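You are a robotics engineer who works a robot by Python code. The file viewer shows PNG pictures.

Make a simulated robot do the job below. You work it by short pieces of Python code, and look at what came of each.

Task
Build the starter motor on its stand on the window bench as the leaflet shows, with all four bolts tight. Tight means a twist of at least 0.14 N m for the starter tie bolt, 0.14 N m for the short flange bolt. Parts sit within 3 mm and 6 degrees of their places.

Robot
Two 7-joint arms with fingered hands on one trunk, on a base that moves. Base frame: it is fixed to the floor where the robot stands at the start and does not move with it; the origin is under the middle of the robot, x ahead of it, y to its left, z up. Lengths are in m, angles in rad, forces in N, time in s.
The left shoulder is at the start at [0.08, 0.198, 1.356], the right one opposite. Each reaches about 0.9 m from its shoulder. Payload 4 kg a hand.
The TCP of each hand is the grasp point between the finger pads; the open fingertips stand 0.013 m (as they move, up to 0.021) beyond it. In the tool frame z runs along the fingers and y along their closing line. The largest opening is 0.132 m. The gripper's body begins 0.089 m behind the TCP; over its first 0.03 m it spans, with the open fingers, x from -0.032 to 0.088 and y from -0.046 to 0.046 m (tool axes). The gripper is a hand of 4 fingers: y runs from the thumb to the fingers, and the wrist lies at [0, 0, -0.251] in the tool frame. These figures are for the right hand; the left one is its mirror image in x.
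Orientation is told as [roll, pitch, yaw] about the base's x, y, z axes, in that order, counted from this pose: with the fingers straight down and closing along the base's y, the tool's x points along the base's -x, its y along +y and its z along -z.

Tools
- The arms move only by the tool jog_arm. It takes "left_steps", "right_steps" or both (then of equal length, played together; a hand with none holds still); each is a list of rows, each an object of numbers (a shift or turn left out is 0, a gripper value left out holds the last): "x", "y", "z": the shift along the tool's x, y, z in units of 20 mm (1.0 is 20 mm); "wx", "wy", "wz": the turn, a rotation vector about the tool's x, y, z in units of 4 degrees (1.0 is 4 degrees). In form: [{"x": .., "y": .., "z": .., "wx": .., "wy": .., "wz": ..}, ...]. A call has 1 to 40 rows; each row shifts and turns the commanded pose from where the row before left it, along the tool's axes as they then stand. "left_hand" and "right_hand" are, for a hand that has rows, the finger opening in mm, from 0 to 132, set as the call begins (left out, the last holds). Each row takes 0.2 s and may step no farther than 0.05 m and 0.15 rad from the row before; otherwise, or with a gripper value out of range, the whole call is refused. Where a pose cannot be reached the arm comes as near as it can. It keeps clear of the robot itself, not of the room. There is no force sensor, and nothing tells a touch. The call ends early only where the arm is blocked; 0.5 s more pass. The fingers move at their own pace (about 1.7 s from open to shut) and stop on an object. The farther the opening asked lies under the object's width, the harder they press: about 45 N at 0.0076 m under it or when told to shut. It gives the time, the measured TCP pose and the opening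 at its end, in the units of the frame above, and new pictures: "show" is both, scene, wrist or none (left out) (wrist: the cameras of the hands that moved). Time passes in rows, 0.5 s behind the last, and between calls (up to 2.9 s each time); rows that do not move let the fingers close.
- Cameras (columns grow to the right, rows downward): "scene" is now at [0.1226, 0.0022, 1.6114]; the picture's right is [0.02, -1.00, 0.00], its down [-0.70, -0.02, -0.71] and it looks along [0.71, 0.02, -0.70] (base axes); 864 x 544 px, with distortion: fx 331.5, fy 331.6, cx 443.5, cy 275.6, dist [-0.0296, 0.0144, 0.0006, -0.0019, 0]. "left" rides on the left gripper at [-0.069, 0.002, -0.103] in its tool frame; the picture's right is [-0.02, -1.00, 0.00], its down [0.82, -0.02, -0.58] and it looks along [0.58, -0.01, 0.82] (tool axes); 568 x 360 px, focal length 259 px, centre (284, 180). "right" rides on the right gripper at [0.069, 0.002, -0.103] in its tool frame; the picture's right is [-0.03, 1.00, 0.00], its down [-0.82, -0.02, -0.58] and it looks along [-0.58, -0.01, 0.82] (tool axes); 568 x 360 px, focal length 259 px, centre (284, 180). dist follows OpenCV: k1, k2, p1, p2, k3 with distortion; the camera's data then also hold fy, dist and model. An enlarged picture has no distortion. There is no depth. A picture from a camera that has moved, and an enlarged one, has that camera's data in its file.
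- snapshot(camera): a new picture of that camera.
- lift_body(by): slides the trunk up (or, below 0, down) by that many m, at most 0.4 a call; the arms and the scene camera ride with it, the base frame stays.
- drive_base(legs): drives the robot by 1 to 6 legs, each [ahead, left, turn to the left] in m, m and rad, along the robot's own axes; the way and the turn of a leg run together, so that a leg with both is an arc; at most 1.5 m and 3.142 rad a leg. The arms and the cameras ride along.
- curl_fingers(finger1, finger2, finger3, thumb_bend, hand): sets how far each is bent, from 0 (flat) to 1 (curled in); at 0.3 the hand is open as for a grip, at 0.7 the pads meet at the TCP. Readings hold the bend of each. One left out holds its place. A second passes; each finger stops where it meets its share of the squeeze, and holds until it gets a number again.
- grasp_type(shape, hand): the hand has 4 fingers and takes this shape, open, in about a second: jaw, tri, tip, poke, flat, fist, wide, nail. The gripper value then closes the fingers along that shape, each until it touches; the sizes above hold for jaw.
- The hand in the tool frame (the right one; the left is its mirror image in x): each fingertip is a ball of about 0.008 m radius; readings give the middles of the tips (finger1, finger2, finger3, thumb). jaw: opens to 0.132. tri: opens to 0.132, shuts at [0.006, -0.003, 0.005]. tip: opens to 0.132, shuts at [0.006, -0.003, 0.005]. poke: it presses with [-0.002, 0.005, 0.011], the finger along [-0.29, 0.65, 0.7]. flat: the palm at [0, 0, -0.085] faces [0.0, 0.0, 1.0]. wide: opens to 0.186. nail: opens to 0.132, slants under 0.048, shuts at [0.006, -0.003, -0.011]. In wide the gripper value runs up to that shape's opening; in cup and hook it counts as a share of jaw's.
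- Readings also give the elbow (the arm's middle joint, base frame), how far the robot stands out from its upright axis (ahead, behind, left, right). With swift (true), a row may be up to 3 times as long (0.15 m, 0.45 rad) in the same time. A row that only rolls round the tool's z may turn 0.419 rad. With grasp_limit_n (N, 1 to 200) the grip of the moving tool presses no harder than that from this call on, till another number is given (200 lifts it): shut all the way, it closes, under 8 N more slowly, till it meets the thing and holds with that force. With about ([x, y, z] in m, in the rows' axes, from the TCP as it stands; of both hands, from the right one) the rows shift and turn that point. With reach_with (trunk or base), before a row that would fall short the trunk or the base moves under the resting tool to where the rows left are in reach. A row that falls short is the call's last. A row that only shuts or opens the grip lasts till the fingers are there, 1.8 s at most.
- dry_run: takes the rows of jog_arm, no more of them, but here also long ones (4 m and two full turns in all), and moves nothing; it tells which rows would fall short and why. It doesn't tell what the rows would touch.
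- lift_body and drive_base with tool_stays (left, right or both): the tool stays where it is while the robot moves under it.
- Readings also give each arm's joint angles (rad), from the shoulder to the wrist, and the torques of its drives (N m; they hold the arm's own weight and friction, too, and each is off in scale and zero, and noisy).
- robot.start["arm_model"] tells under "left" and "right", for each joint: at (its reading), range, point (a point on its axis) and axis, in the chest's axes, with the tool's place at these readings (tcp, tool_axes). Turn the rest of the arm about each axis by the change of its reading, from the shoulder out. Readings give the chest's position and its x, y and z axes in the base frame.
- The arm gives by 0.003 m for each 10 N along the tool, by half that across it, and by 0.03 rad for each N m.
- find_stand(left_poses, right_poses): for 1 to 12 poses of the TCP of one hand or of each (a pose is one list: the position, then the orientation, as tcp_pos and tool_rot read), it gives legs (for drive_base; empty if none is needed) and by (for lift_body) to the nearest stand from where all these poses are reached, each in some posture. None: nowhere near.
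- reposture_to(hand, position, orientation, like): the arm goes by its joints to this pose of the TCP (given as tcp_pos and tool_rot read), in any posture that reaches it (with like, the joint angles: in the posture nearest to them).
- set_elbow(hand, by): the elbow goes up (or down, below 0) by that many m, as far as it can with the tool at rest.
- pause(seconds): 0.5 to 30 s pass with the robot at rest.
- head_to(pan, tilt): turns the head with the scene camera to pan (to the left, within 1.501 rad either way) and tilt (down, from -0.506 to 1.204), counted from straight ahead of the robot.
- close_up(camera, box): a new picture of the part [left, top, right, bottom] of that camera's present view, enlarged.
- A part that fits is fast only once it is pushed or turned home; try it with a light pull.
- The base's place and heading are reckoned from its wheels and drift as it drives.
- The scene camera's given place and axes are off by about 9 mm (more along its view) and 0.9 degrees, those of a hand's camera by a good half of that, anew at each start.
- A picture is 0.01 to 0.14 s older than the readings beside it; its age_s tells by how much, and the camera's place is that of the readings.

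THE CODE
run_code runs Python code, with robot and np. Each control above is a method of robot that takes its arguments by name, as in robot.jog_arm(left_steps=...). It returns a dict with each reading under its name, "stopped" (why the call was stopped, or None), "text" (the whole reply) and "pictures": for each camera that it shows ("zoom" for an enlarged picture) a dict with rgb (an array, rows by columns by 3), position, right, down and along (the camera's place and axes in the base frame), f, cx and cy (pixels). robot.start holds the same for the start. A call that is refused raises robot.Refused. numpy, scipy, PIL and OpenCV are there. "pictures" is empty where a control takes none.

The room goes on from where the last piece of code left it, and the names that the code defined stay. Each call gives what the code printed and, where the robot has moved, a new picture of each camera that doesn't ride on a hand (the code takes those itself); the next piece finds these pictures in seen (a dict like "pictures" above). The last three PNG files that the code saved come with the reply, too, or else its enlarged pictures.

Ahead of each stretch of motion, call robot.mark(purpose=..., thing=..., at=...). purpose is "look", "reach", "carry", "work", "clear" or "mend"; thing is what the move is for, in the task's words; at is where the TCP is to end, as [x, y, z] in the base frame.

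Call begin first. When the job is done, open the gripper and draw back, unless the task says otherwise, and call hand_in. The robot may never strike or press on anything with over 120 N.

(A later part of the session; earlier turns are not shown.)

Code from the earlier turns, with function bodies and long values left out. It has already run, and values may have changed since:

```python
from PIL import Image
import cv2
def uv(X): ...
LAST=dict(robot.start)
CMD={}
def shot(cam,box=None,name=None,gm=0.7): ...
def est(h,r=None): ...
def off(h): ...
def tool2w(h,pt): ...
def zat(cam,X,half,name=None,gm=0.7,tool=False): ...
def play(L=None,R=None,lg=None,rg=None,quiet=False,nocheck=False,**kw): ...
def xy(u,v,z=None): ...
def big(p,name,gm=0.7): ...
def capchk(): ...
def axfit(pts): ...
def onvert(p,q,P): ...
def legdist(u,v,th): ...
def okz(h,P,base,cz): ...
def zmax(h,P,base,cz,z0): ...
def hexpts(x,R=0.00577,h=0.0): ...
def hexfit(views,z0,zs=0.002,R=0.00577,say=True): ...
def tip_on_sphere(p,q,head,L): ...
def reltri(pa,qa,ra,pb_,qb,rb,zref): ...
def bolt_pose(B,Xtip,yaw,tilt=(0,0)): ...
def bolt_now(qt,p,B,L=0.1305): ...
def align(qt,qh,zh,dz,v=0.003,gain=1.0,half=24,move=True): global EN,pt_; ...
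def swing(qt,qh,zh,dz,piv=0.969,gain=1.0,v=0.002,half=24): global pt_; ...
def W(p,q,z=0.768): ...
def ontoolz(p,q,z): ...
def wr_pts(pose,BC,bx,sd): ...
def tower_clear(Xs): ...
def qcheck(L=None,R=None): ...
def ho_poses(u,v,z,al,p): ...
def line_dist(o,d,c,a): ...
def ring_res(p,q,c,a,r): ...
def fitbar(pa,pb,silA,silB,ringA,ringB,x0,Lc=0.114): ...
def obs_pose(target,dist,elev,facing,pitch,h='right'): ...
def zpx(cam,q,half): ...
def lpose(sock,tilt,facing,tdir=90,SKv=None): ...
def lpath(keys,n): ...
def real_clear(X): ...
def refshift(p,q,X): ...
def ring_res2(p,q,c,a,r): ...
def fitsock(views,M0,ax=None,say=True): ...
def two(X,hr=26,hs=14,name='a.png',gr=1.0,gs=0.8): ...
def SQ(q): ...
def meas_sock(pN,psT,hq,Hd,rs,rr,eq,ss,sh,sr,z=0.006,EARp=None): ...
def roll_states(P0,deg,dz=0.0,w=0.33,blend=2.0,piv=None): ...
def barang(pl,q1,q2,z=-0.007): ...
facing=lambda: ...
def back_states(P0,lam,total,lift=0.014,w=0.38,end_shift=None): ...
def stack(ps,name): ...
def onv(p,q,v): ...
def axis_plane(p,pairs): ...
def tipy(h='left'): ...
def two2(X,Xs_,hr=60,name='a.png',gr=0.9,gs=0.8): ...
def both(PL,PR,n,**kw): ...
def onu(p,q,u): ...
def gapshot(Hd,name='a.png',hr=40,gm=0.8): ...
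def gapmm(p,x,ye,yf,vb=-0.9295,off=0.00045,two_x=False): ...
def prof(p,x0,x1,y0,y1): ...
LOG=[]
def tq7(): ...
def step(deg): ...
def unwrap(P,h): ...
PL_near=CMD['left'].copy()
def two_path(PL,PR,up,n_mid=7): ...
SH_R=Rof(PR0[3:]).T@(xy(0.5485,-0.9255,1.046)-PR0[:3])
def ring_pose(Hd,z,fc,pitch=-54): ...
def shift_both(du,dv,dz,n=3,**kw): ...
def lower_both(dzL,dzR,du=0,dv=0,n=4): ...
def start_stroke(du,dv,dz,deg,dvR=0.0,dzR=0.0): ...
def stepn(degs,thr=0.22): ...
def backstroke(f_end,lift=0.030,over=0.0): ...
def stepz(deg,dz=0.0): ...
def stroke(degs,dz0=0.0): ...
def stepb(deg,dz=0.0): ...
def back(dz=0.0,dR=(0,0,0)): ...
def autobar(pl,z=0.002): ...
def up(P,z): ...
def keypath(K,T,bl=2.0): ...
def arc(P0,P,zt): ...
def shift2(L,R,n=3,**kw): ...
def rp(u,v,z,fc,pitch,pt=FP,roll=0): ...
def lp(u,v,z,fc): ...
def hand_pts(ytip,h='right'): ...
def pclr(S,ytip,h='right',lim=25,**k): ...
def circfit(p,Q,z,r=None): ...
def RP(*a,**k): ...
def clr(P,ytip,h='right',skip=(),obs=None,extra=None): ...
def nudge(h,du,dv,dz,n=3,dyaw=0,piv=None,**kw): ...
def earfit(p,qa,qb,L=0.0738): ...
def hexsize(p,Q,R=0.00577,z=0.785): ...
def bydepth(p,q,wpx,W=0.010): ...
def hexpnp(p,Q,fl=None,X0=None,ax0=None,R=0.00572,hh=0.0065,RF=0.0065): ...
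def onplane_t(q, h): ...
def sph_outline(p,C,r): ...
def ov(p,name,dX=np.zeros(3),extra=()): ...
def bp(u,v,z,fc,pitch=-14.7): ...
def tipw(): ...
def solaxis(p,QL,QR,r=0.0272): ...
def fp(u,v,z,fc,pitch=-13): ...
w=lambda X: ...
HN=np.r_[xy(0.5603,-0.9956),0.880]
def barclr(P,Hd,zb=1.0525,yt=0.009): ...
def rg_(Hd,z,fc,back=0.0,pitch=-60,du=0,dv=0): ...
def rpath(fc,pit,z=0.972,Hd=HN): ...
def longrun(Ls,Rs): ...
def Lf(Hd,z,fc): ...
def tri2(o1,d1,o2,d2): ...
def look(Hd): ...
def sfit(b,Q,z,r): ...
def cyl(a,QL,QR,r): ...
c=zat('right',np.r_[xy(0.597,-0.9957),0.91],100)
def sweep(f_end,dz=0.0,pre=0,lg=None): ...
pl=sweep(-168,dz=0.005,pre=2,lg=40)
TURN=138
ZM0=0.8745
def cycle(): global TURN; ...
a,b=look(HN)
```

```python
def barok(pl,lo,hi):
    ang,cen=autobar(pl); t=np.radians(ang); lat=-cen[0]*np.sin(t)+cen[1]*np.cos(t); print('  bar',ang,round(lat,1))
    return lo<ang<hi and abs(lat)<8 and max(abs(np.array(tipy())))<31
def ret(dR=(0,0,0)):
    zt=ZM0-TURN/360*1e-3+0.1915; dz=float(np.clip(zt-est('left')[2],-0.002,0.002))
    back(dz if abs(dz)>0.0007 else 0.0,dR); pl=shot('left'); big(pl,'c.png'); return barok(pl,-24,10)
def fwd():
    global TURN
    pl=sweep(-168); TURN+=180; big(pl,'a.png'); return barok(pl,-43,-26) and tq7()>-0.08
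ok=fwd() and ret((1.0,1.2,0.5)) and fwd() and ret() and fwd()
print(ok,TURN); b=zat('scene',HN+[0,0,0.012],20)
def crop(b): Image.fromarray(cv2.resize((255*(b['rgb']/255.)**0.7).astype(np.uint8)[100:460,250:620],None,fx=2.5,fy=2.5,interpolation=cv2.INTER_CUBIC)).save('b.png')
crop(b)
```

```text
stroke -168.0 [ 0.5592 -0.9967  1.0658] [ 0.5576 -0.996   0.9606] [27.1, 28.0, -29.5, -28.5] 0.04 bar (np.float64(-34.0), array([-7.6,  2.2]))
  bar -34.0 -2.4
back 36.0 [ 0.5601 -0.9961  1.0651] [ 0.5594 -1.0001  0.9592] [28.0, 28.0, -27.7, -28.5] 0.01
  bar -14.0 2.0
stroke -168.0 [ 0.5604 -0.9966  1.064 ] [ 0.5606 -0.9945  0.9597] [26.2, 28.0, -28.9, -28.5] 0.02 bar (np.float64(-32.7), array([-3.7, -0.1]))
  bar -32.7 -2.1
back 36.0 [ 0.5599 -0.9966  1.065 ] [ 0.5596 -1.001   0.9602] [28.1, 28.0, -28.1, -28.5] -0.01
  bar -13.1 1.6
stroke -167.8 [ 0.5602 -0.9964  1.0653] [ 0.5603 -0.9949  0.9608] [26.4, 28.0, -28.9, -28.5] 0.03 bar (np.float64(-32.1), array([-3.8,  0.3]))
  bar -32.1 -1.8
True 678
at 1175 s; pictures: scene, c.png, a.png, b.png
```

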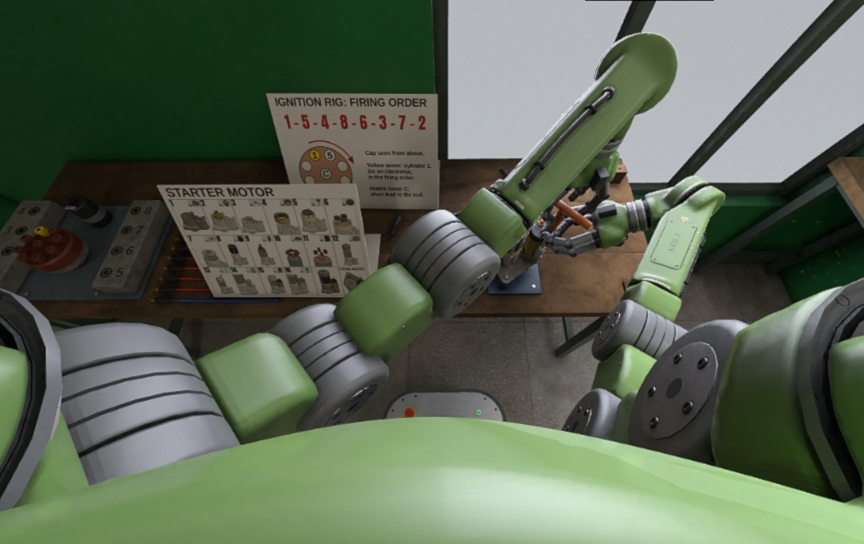

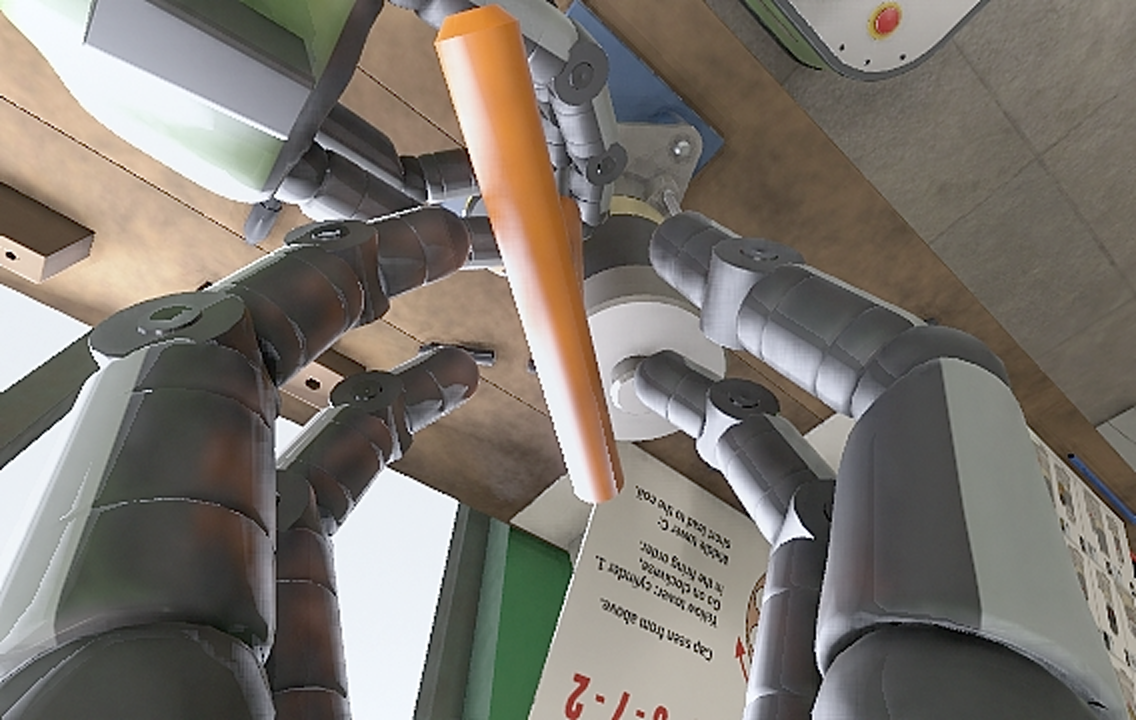

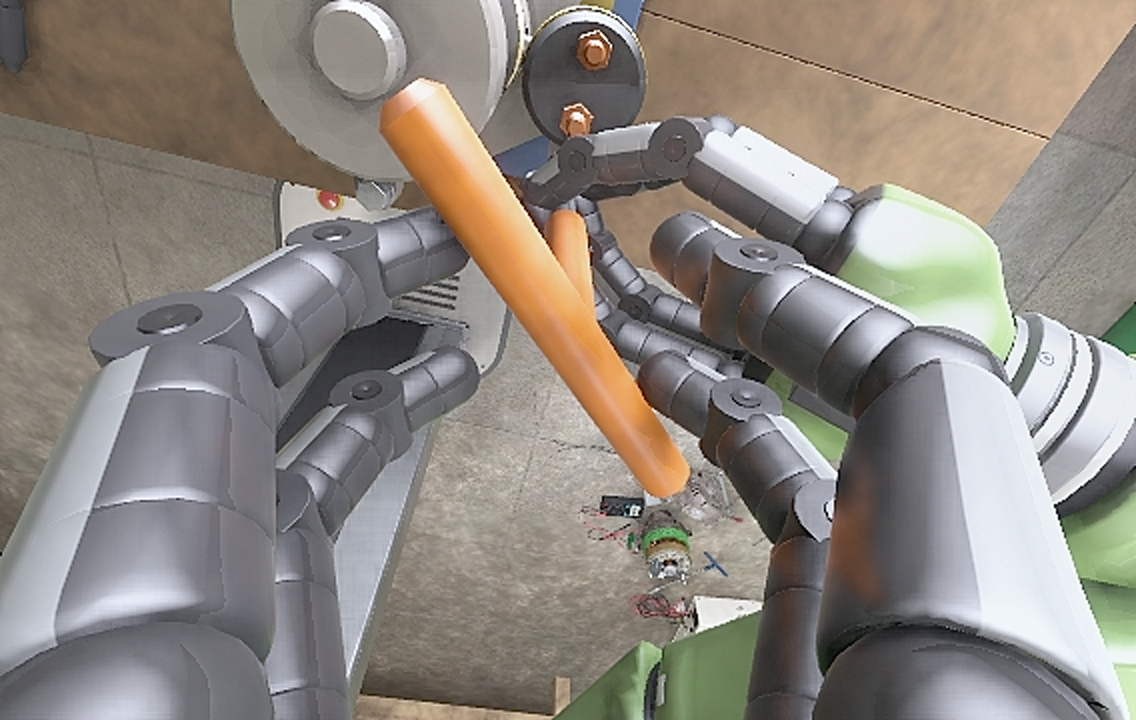

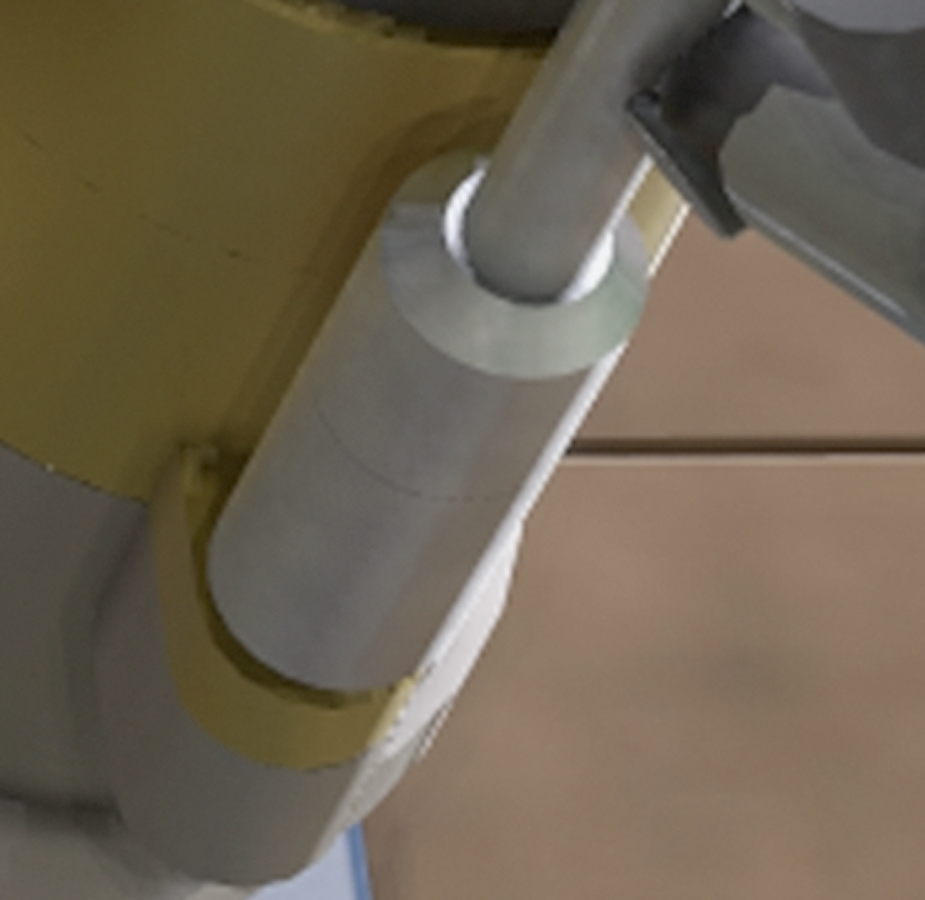

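```python
def part(deg):
    P0=CMD['left'].copy(); n=int(np.ceil(deg/24.0))
    S=np.array([P0-[0,0,0,0,0,np.radians(deg)*(i+1)/n] for i in range(n)])
    play(L=S,R=np.array([CMD['right']]),quiet=True,nocheck=True,swift=True)
    LOG.append((round(float(facing()),1),tq7(),round(off('left')[5]*1000),tipy(),round(float(est('left')[2]),4))); print(LOG[-1])
    return tq7()<-0.06 or max(abs(np.array(tipy())))>31
def careful(parts=(72,66,66)):
    global TURN
    f0=facing()-24; hit=False
    for d in parts:
        if part(d): hit=True; break
    TURN+=f0-facing(); pl=shot('left'); big(pl,'a.png'); print('TURN',round(TURN)); barok(pl,-43,-26); return hit
LOG=[]
if ret(): hit=careful(); print(hit)
b=zat('scene',HN+[0,0,0.012],20); crop(b)
```

```text
back 35.7 [ 0.56   -0.9965  1.0653] [ 0.5593 -1.0005  0.9605] [28.5, 28.0, -27.7, -28.5] -0.02
  bar -9.4 4.2
(-36.0, 0.03, -5, [29.8, 28.0, -28.7, -28.5], 1.0654)
(-102.0, 0.03, -5, [27.0, 28.0, -27.7, -28.5], 1.0643)
(-168.2, -0.04, -7, [27.0, 28.0, -28.9, -28.5], 1.0642)
TURN 858
  bar -32.5 -2.3
False
at 1182 s; pictures: scene, c.png, a.png, b.png
```

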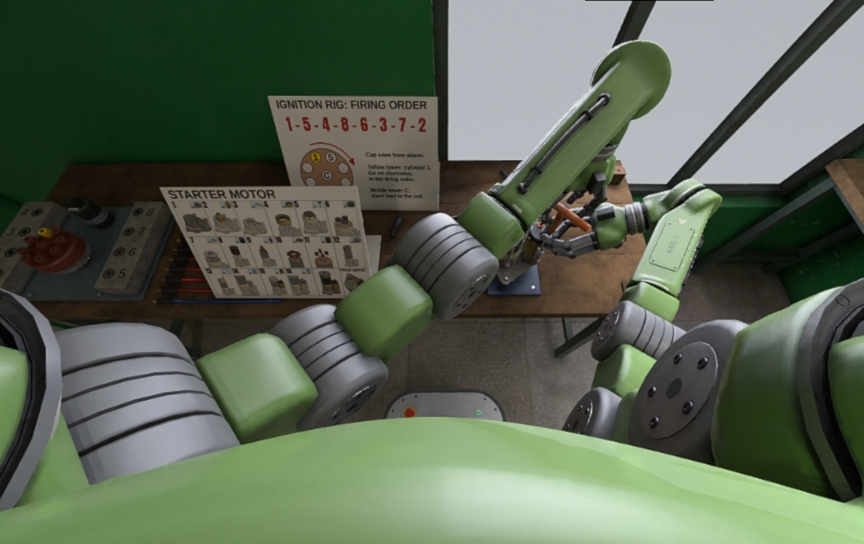

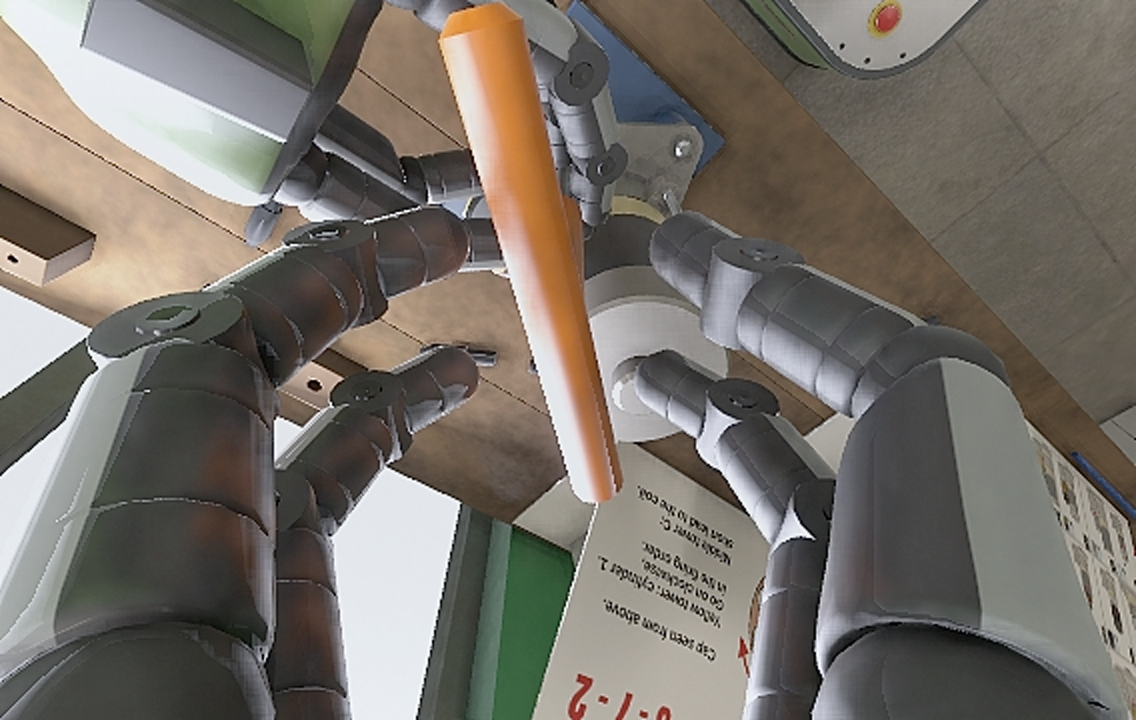

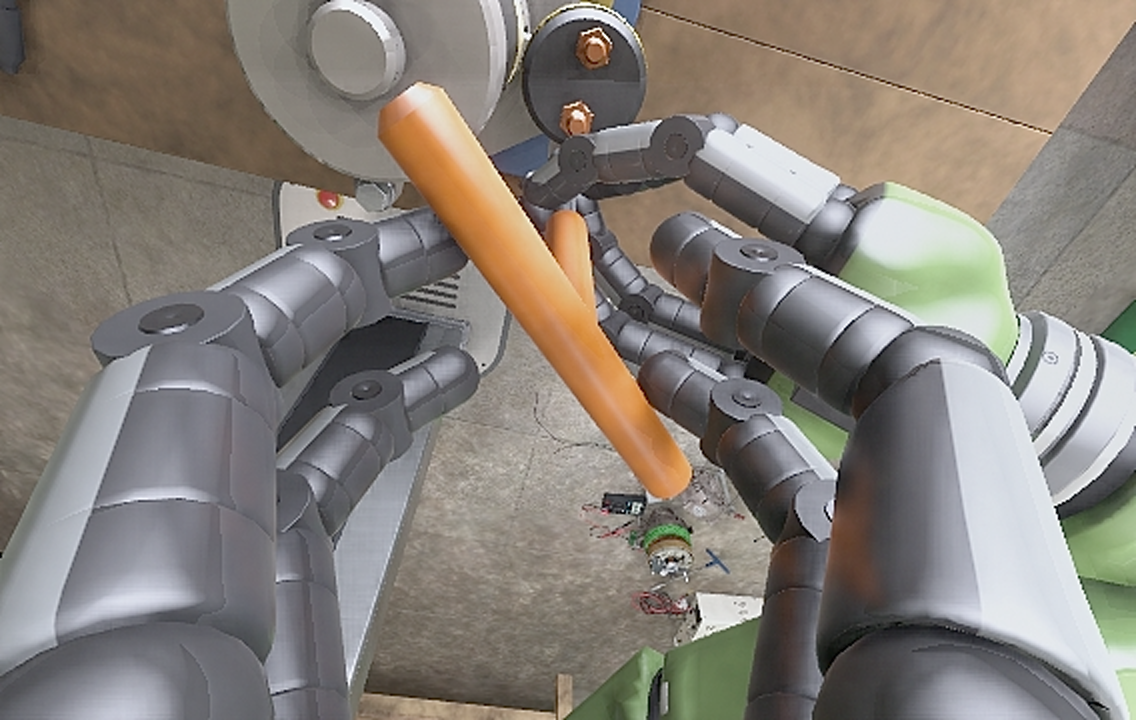

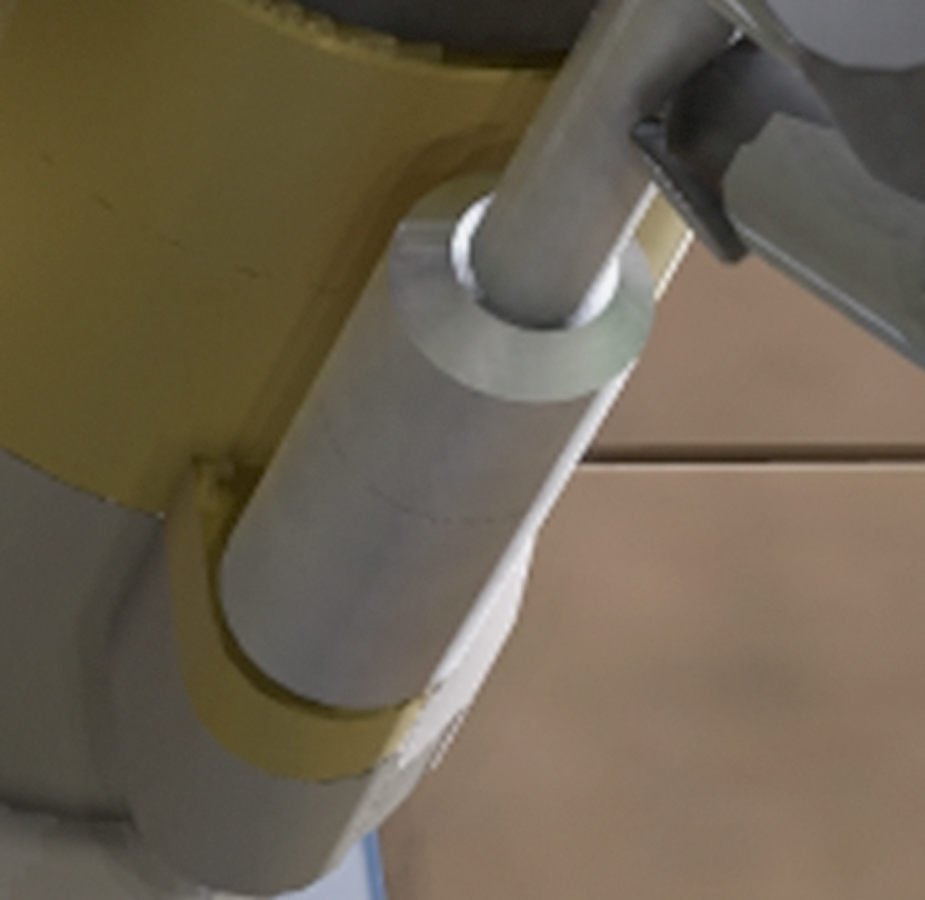

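```python
if ret(): hit=careful((60,48,48,48)); print(hit)
b=zat('scene',HN+[0,0,0.012],20); crop(b); print(LAST['chest position'])
```

```text
back 36.0 [ 0.5606 -0.9956  1.065 ] [ 0.559  -1.      0.9596] [28.7, 28.0, -28.0, -28.5] -0.02
  bar -9.3 4.6
(-24.1, 0.05, -6, [30.0, 28.0, -28.0, -28.5], 1.0646)
(-71.9, -0.02, -2, [28.4, 28.0, -28.0, -28.5], 1.0644)
(-119.9, 0.03, -3, [26.3, 28.0, -28.0, -28.5], 1.0654)
(-167.9, -0.06, -3, [28.1, 28.0, -28.9, -28.5], 1.0646)
TURN 1038
  bar -32.6 -2.2
False
[0.304, -0.7158, 1.3587]
at 1189 s; pictures: scene, c.png, a.png, b.png
```

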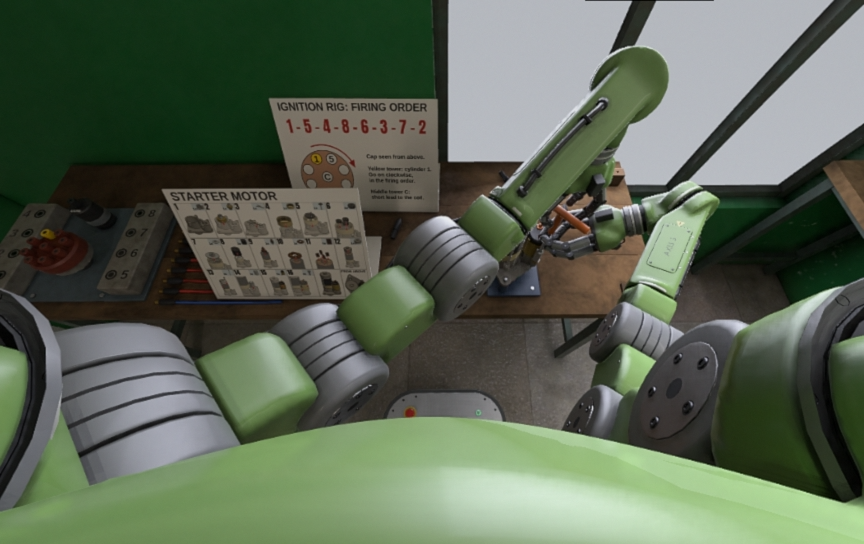

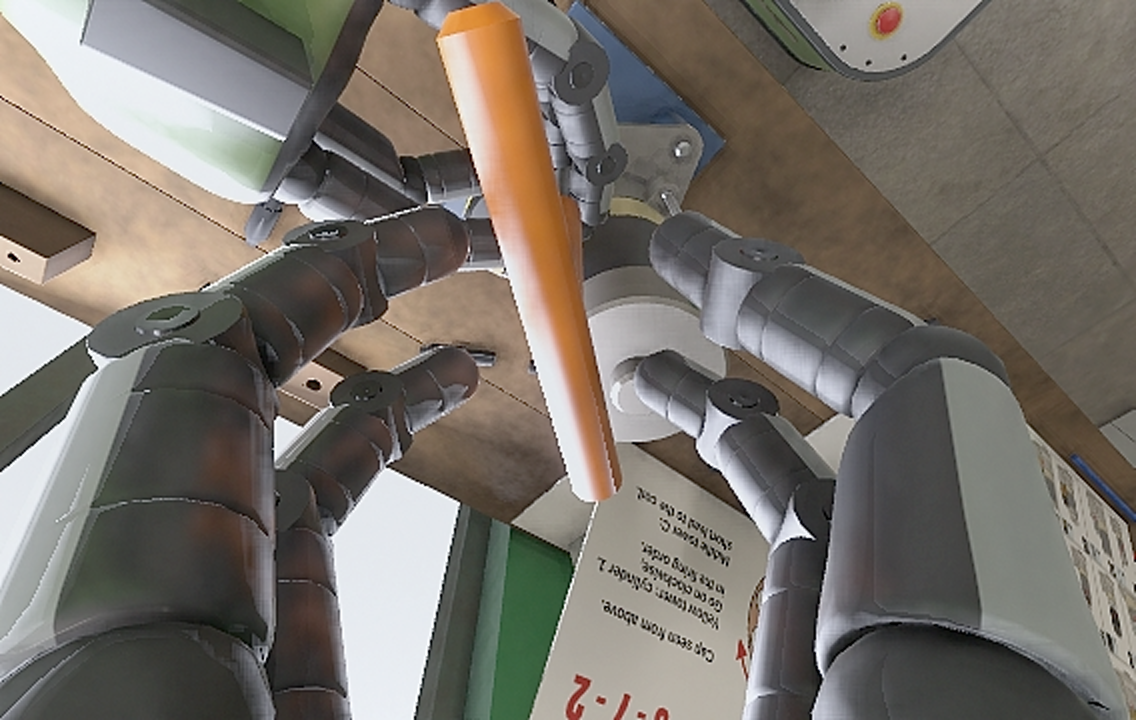

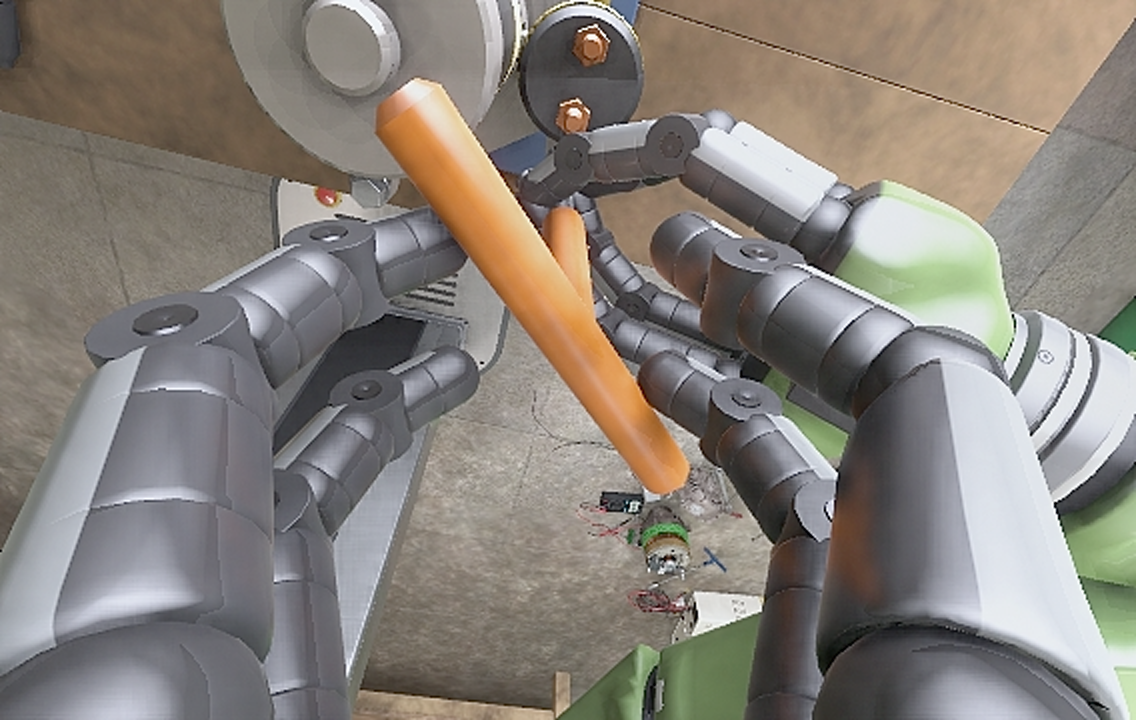

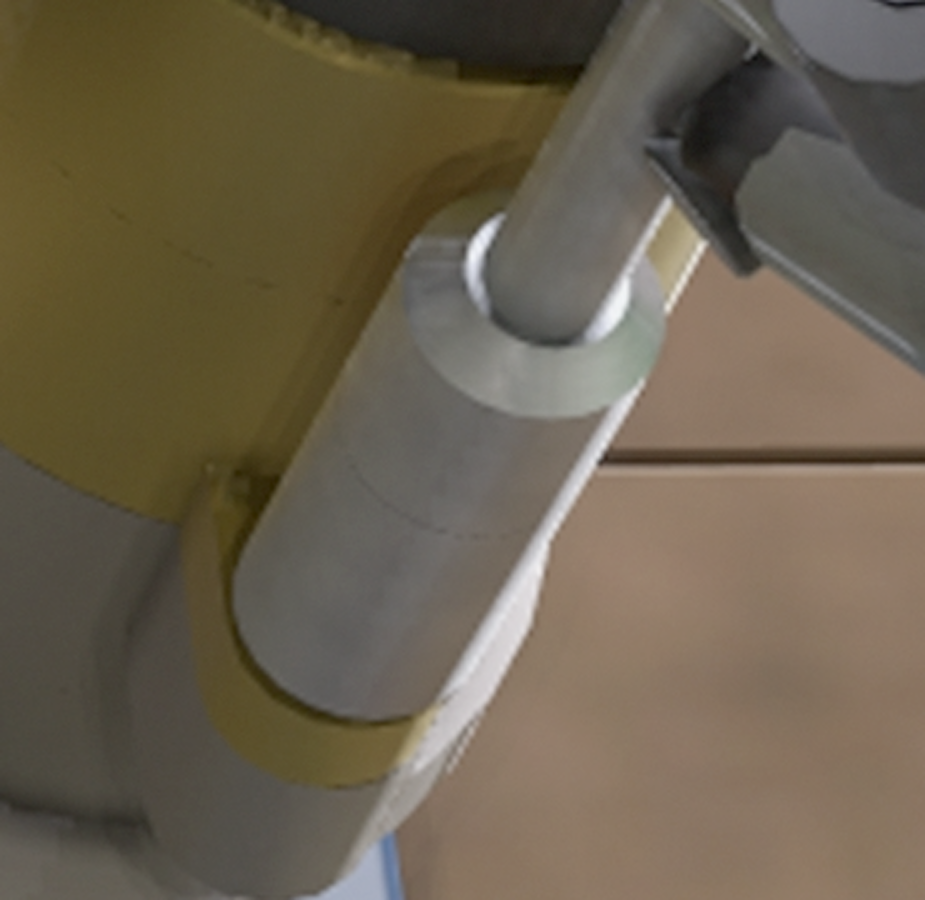

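```python
def fine(first=44,step=20,nmax=8,lim=-0.19):
    global TURN
    f0=facing()-24; part(first); hit=False
    for i in range(nmax):
        if facing()-step<-172: break
        t=[l[1] for l in LOG[-3:]]
        if np.mean(t)<=lim or min(t)<-0.3 or max(abs(np.array(tipy())))>32.5: hit=True; break
        part(15 if tq7()<-0.1 else step)
    TURN+=f0-facing(); pl=shot('left'); big(pl,'a.png'); print('TURN',round(TURN)); barok(pl,-43,-26); return hit
if ret(): hit=fine(44,32,7); print(hit)
b=zat('scene',HN+[0,0,0.012],20); crop(b)
```

```text
back 36.1 [ 0.56   -0.9965  1.0637] [ 0.5579 -1.0004  0.9594] [28.1, 28.0, -27.2, -28.5] -0.04
  bar -9.2 7.1
(-8.0, 0.03, -4, [28.7, 28.0, -29.8, -28.5], 1.0622)
(-39.8, 0.01, -1, [27.7, 28.0, -28.6, -28.5], 1.0638)
(-71.8, -0.03, 0, [27.7, 28.0, -27.8, -28.5], 1.0652)
(-104.0, 0.04, -4, [27.7, 28.0, -27.8, -28.5], 1.0647)
(-136.0, -0.02, -4, [27.7, 28.0, -27.8, -28.5], 1.0622)
(-167.9, 0.03, -2, [27.7, 28.0, -28.1, -28.5], 1.064)
TURN 1218
  bar -32.9 -1.1
False
at 1198 s; pictures: scene, c.png, a.png, b.png
```

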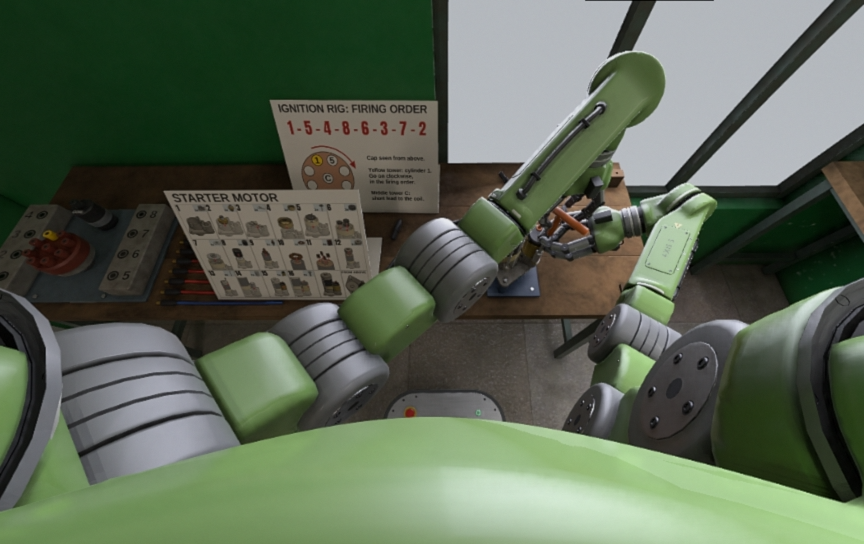

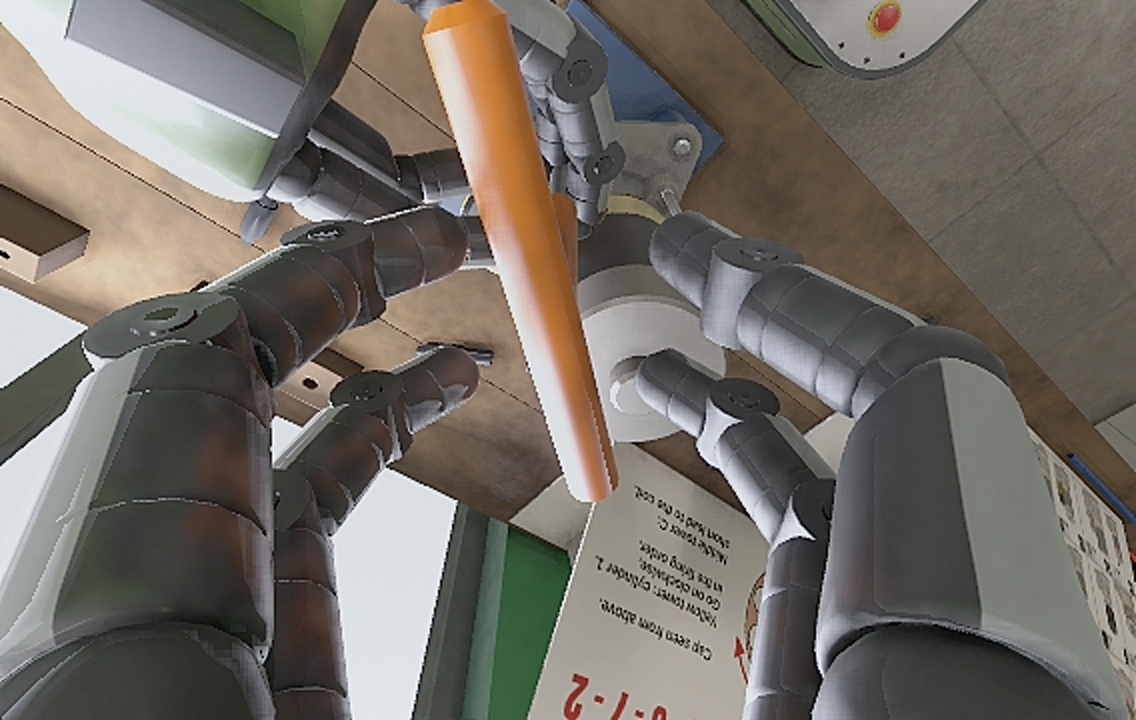

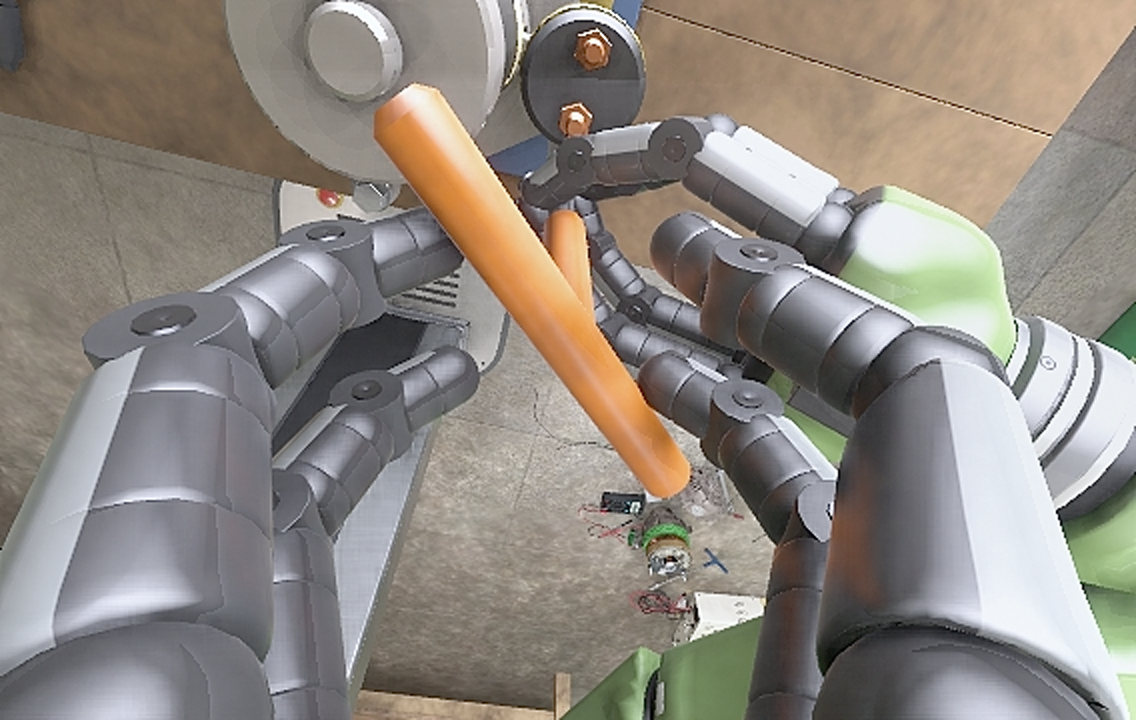

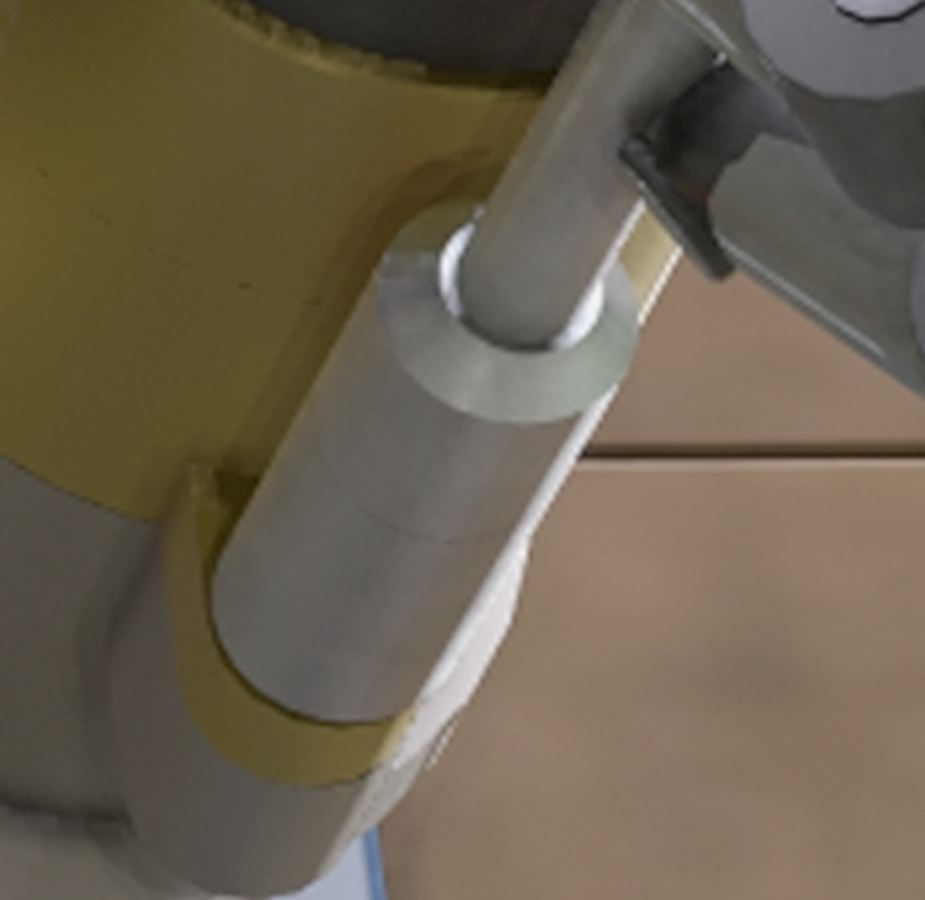

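```python
if ret((0.6,0,0)): hit=fine(60,48,7); print(hit)
b=zat('scene',HN+[0,0,0.012],20); crop(b)
```

```text
back 35.9 [ 0.5599 -0.9962  1.063 ] [ 0.5591 -1.001   0.9603] [27.7, 28.0, -28.2, -28.5] 0.07
  bar -13.5 2.8
(-23.8, 0.09, -2, [27.7, 28.0, -28.2, -28.5], 1.0634)
(-72.1, -0.01, -5, [27.7, 28.0, -28.2, -28.5], 1.0625)
(-120.0, 0.05, -5, [26.7, 28.0, -28.2, -28.5], 1.0623)
(-168.0, 0.05, -4, [26.7, 28.0, -28.7, -28.5], 1.063)
TURN 1398
  bar -32.6 -2.1
False
at 1206 s; pictures: scene, c.png, a.png, b.png
```

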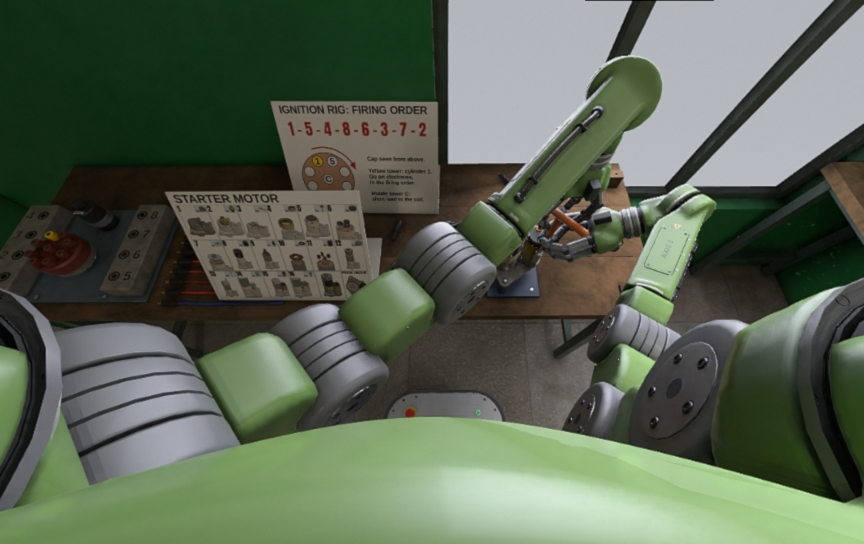

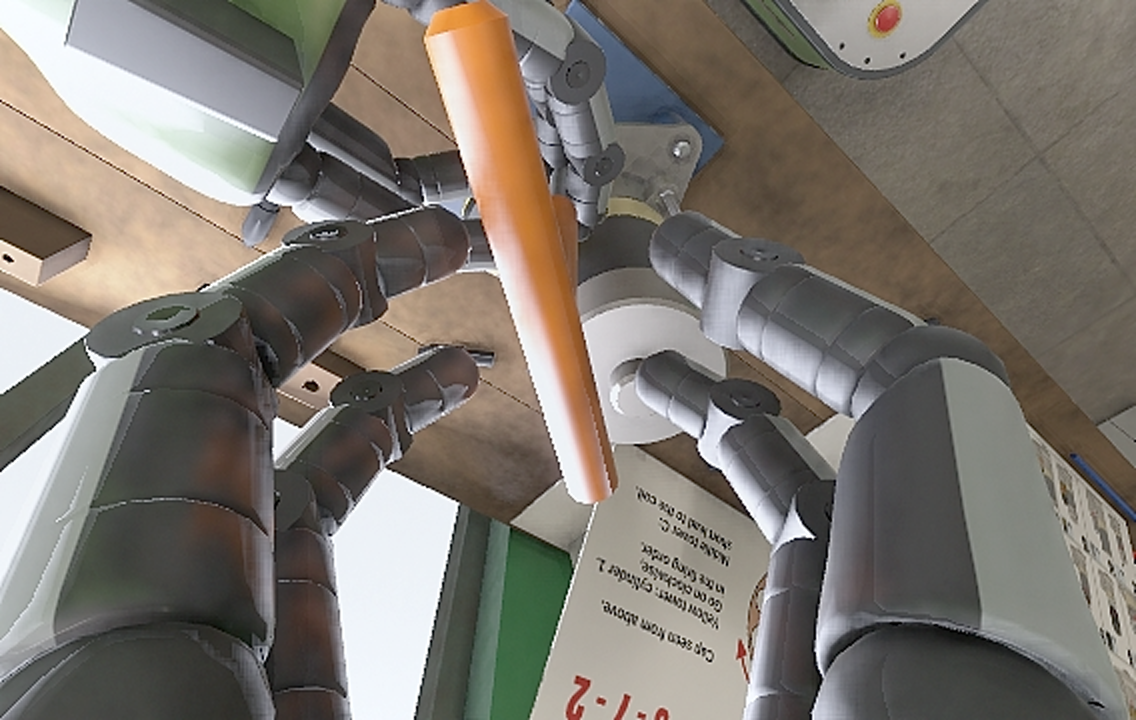

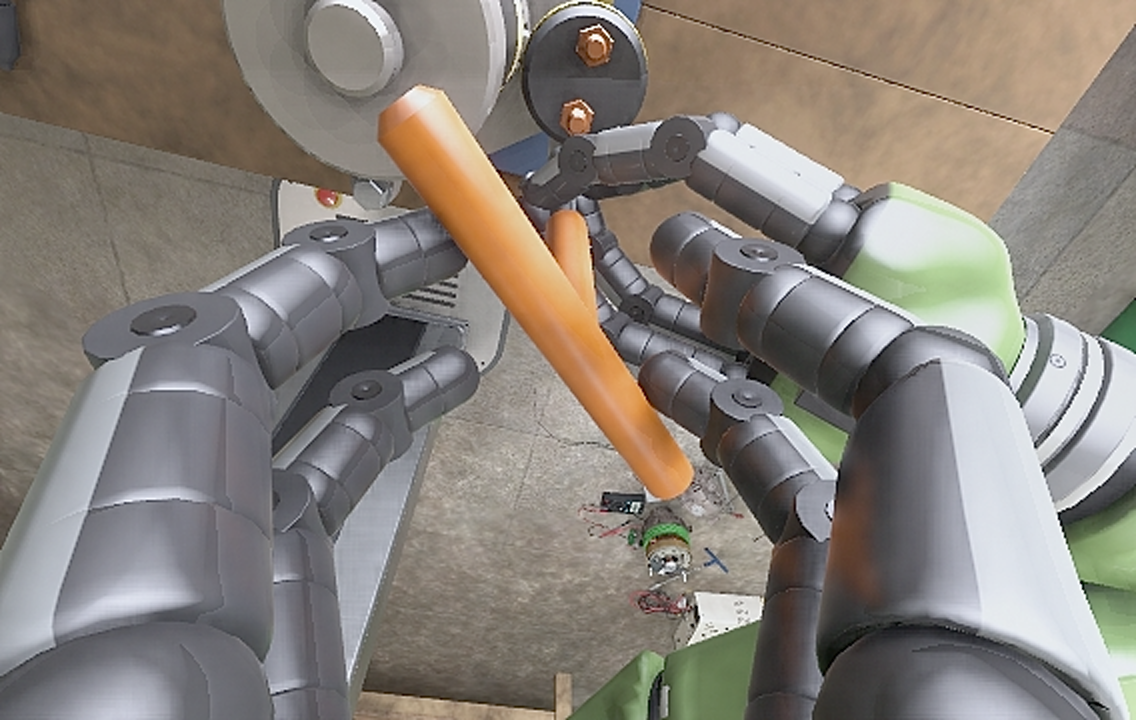

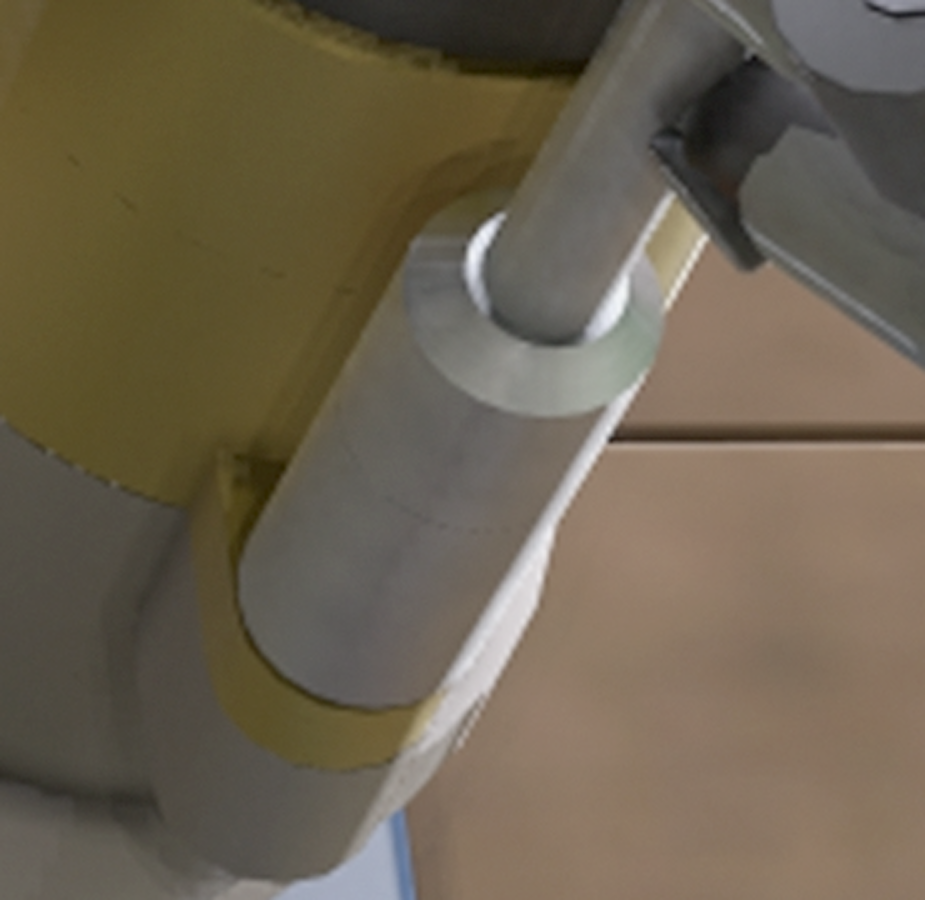

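```python
if ret(): hit=fine(56,36,8); print(hit)
b=zat('scene',HN+[0,0,0.012],20); crop(b)
```

```text
back 36.0 [ 0.5593 -0.9951  1.0619] [ 0.5587 -1.      0.9597] [28.1, 28.0, -28.6, -28.5] 0.0
  bar -12.6 2.0
(-20.1, 0.0, -6, [29.9, 28.0, -29.2, -28.5], 1.0602)
(-55.7, -0.08, 2, [29.5, 28.0, -29.0, -28.5], 1.0609)
(-91.9, -0.16, -2, [28.6, 28.0, -29.0, -28.5], 1.0596)
(-106.6, -0.27, 2, [27.8, 28.0, -29.0, -28.5], 1.0599)
(-121.6, -0.24, 2, [27.8, 28.0, -29.2, -28.5], 1.0584)
TURN 1531
  bar -37.8 4.2
True
at 1213 s; pictures: scene, c.png, a.png, b.png
```

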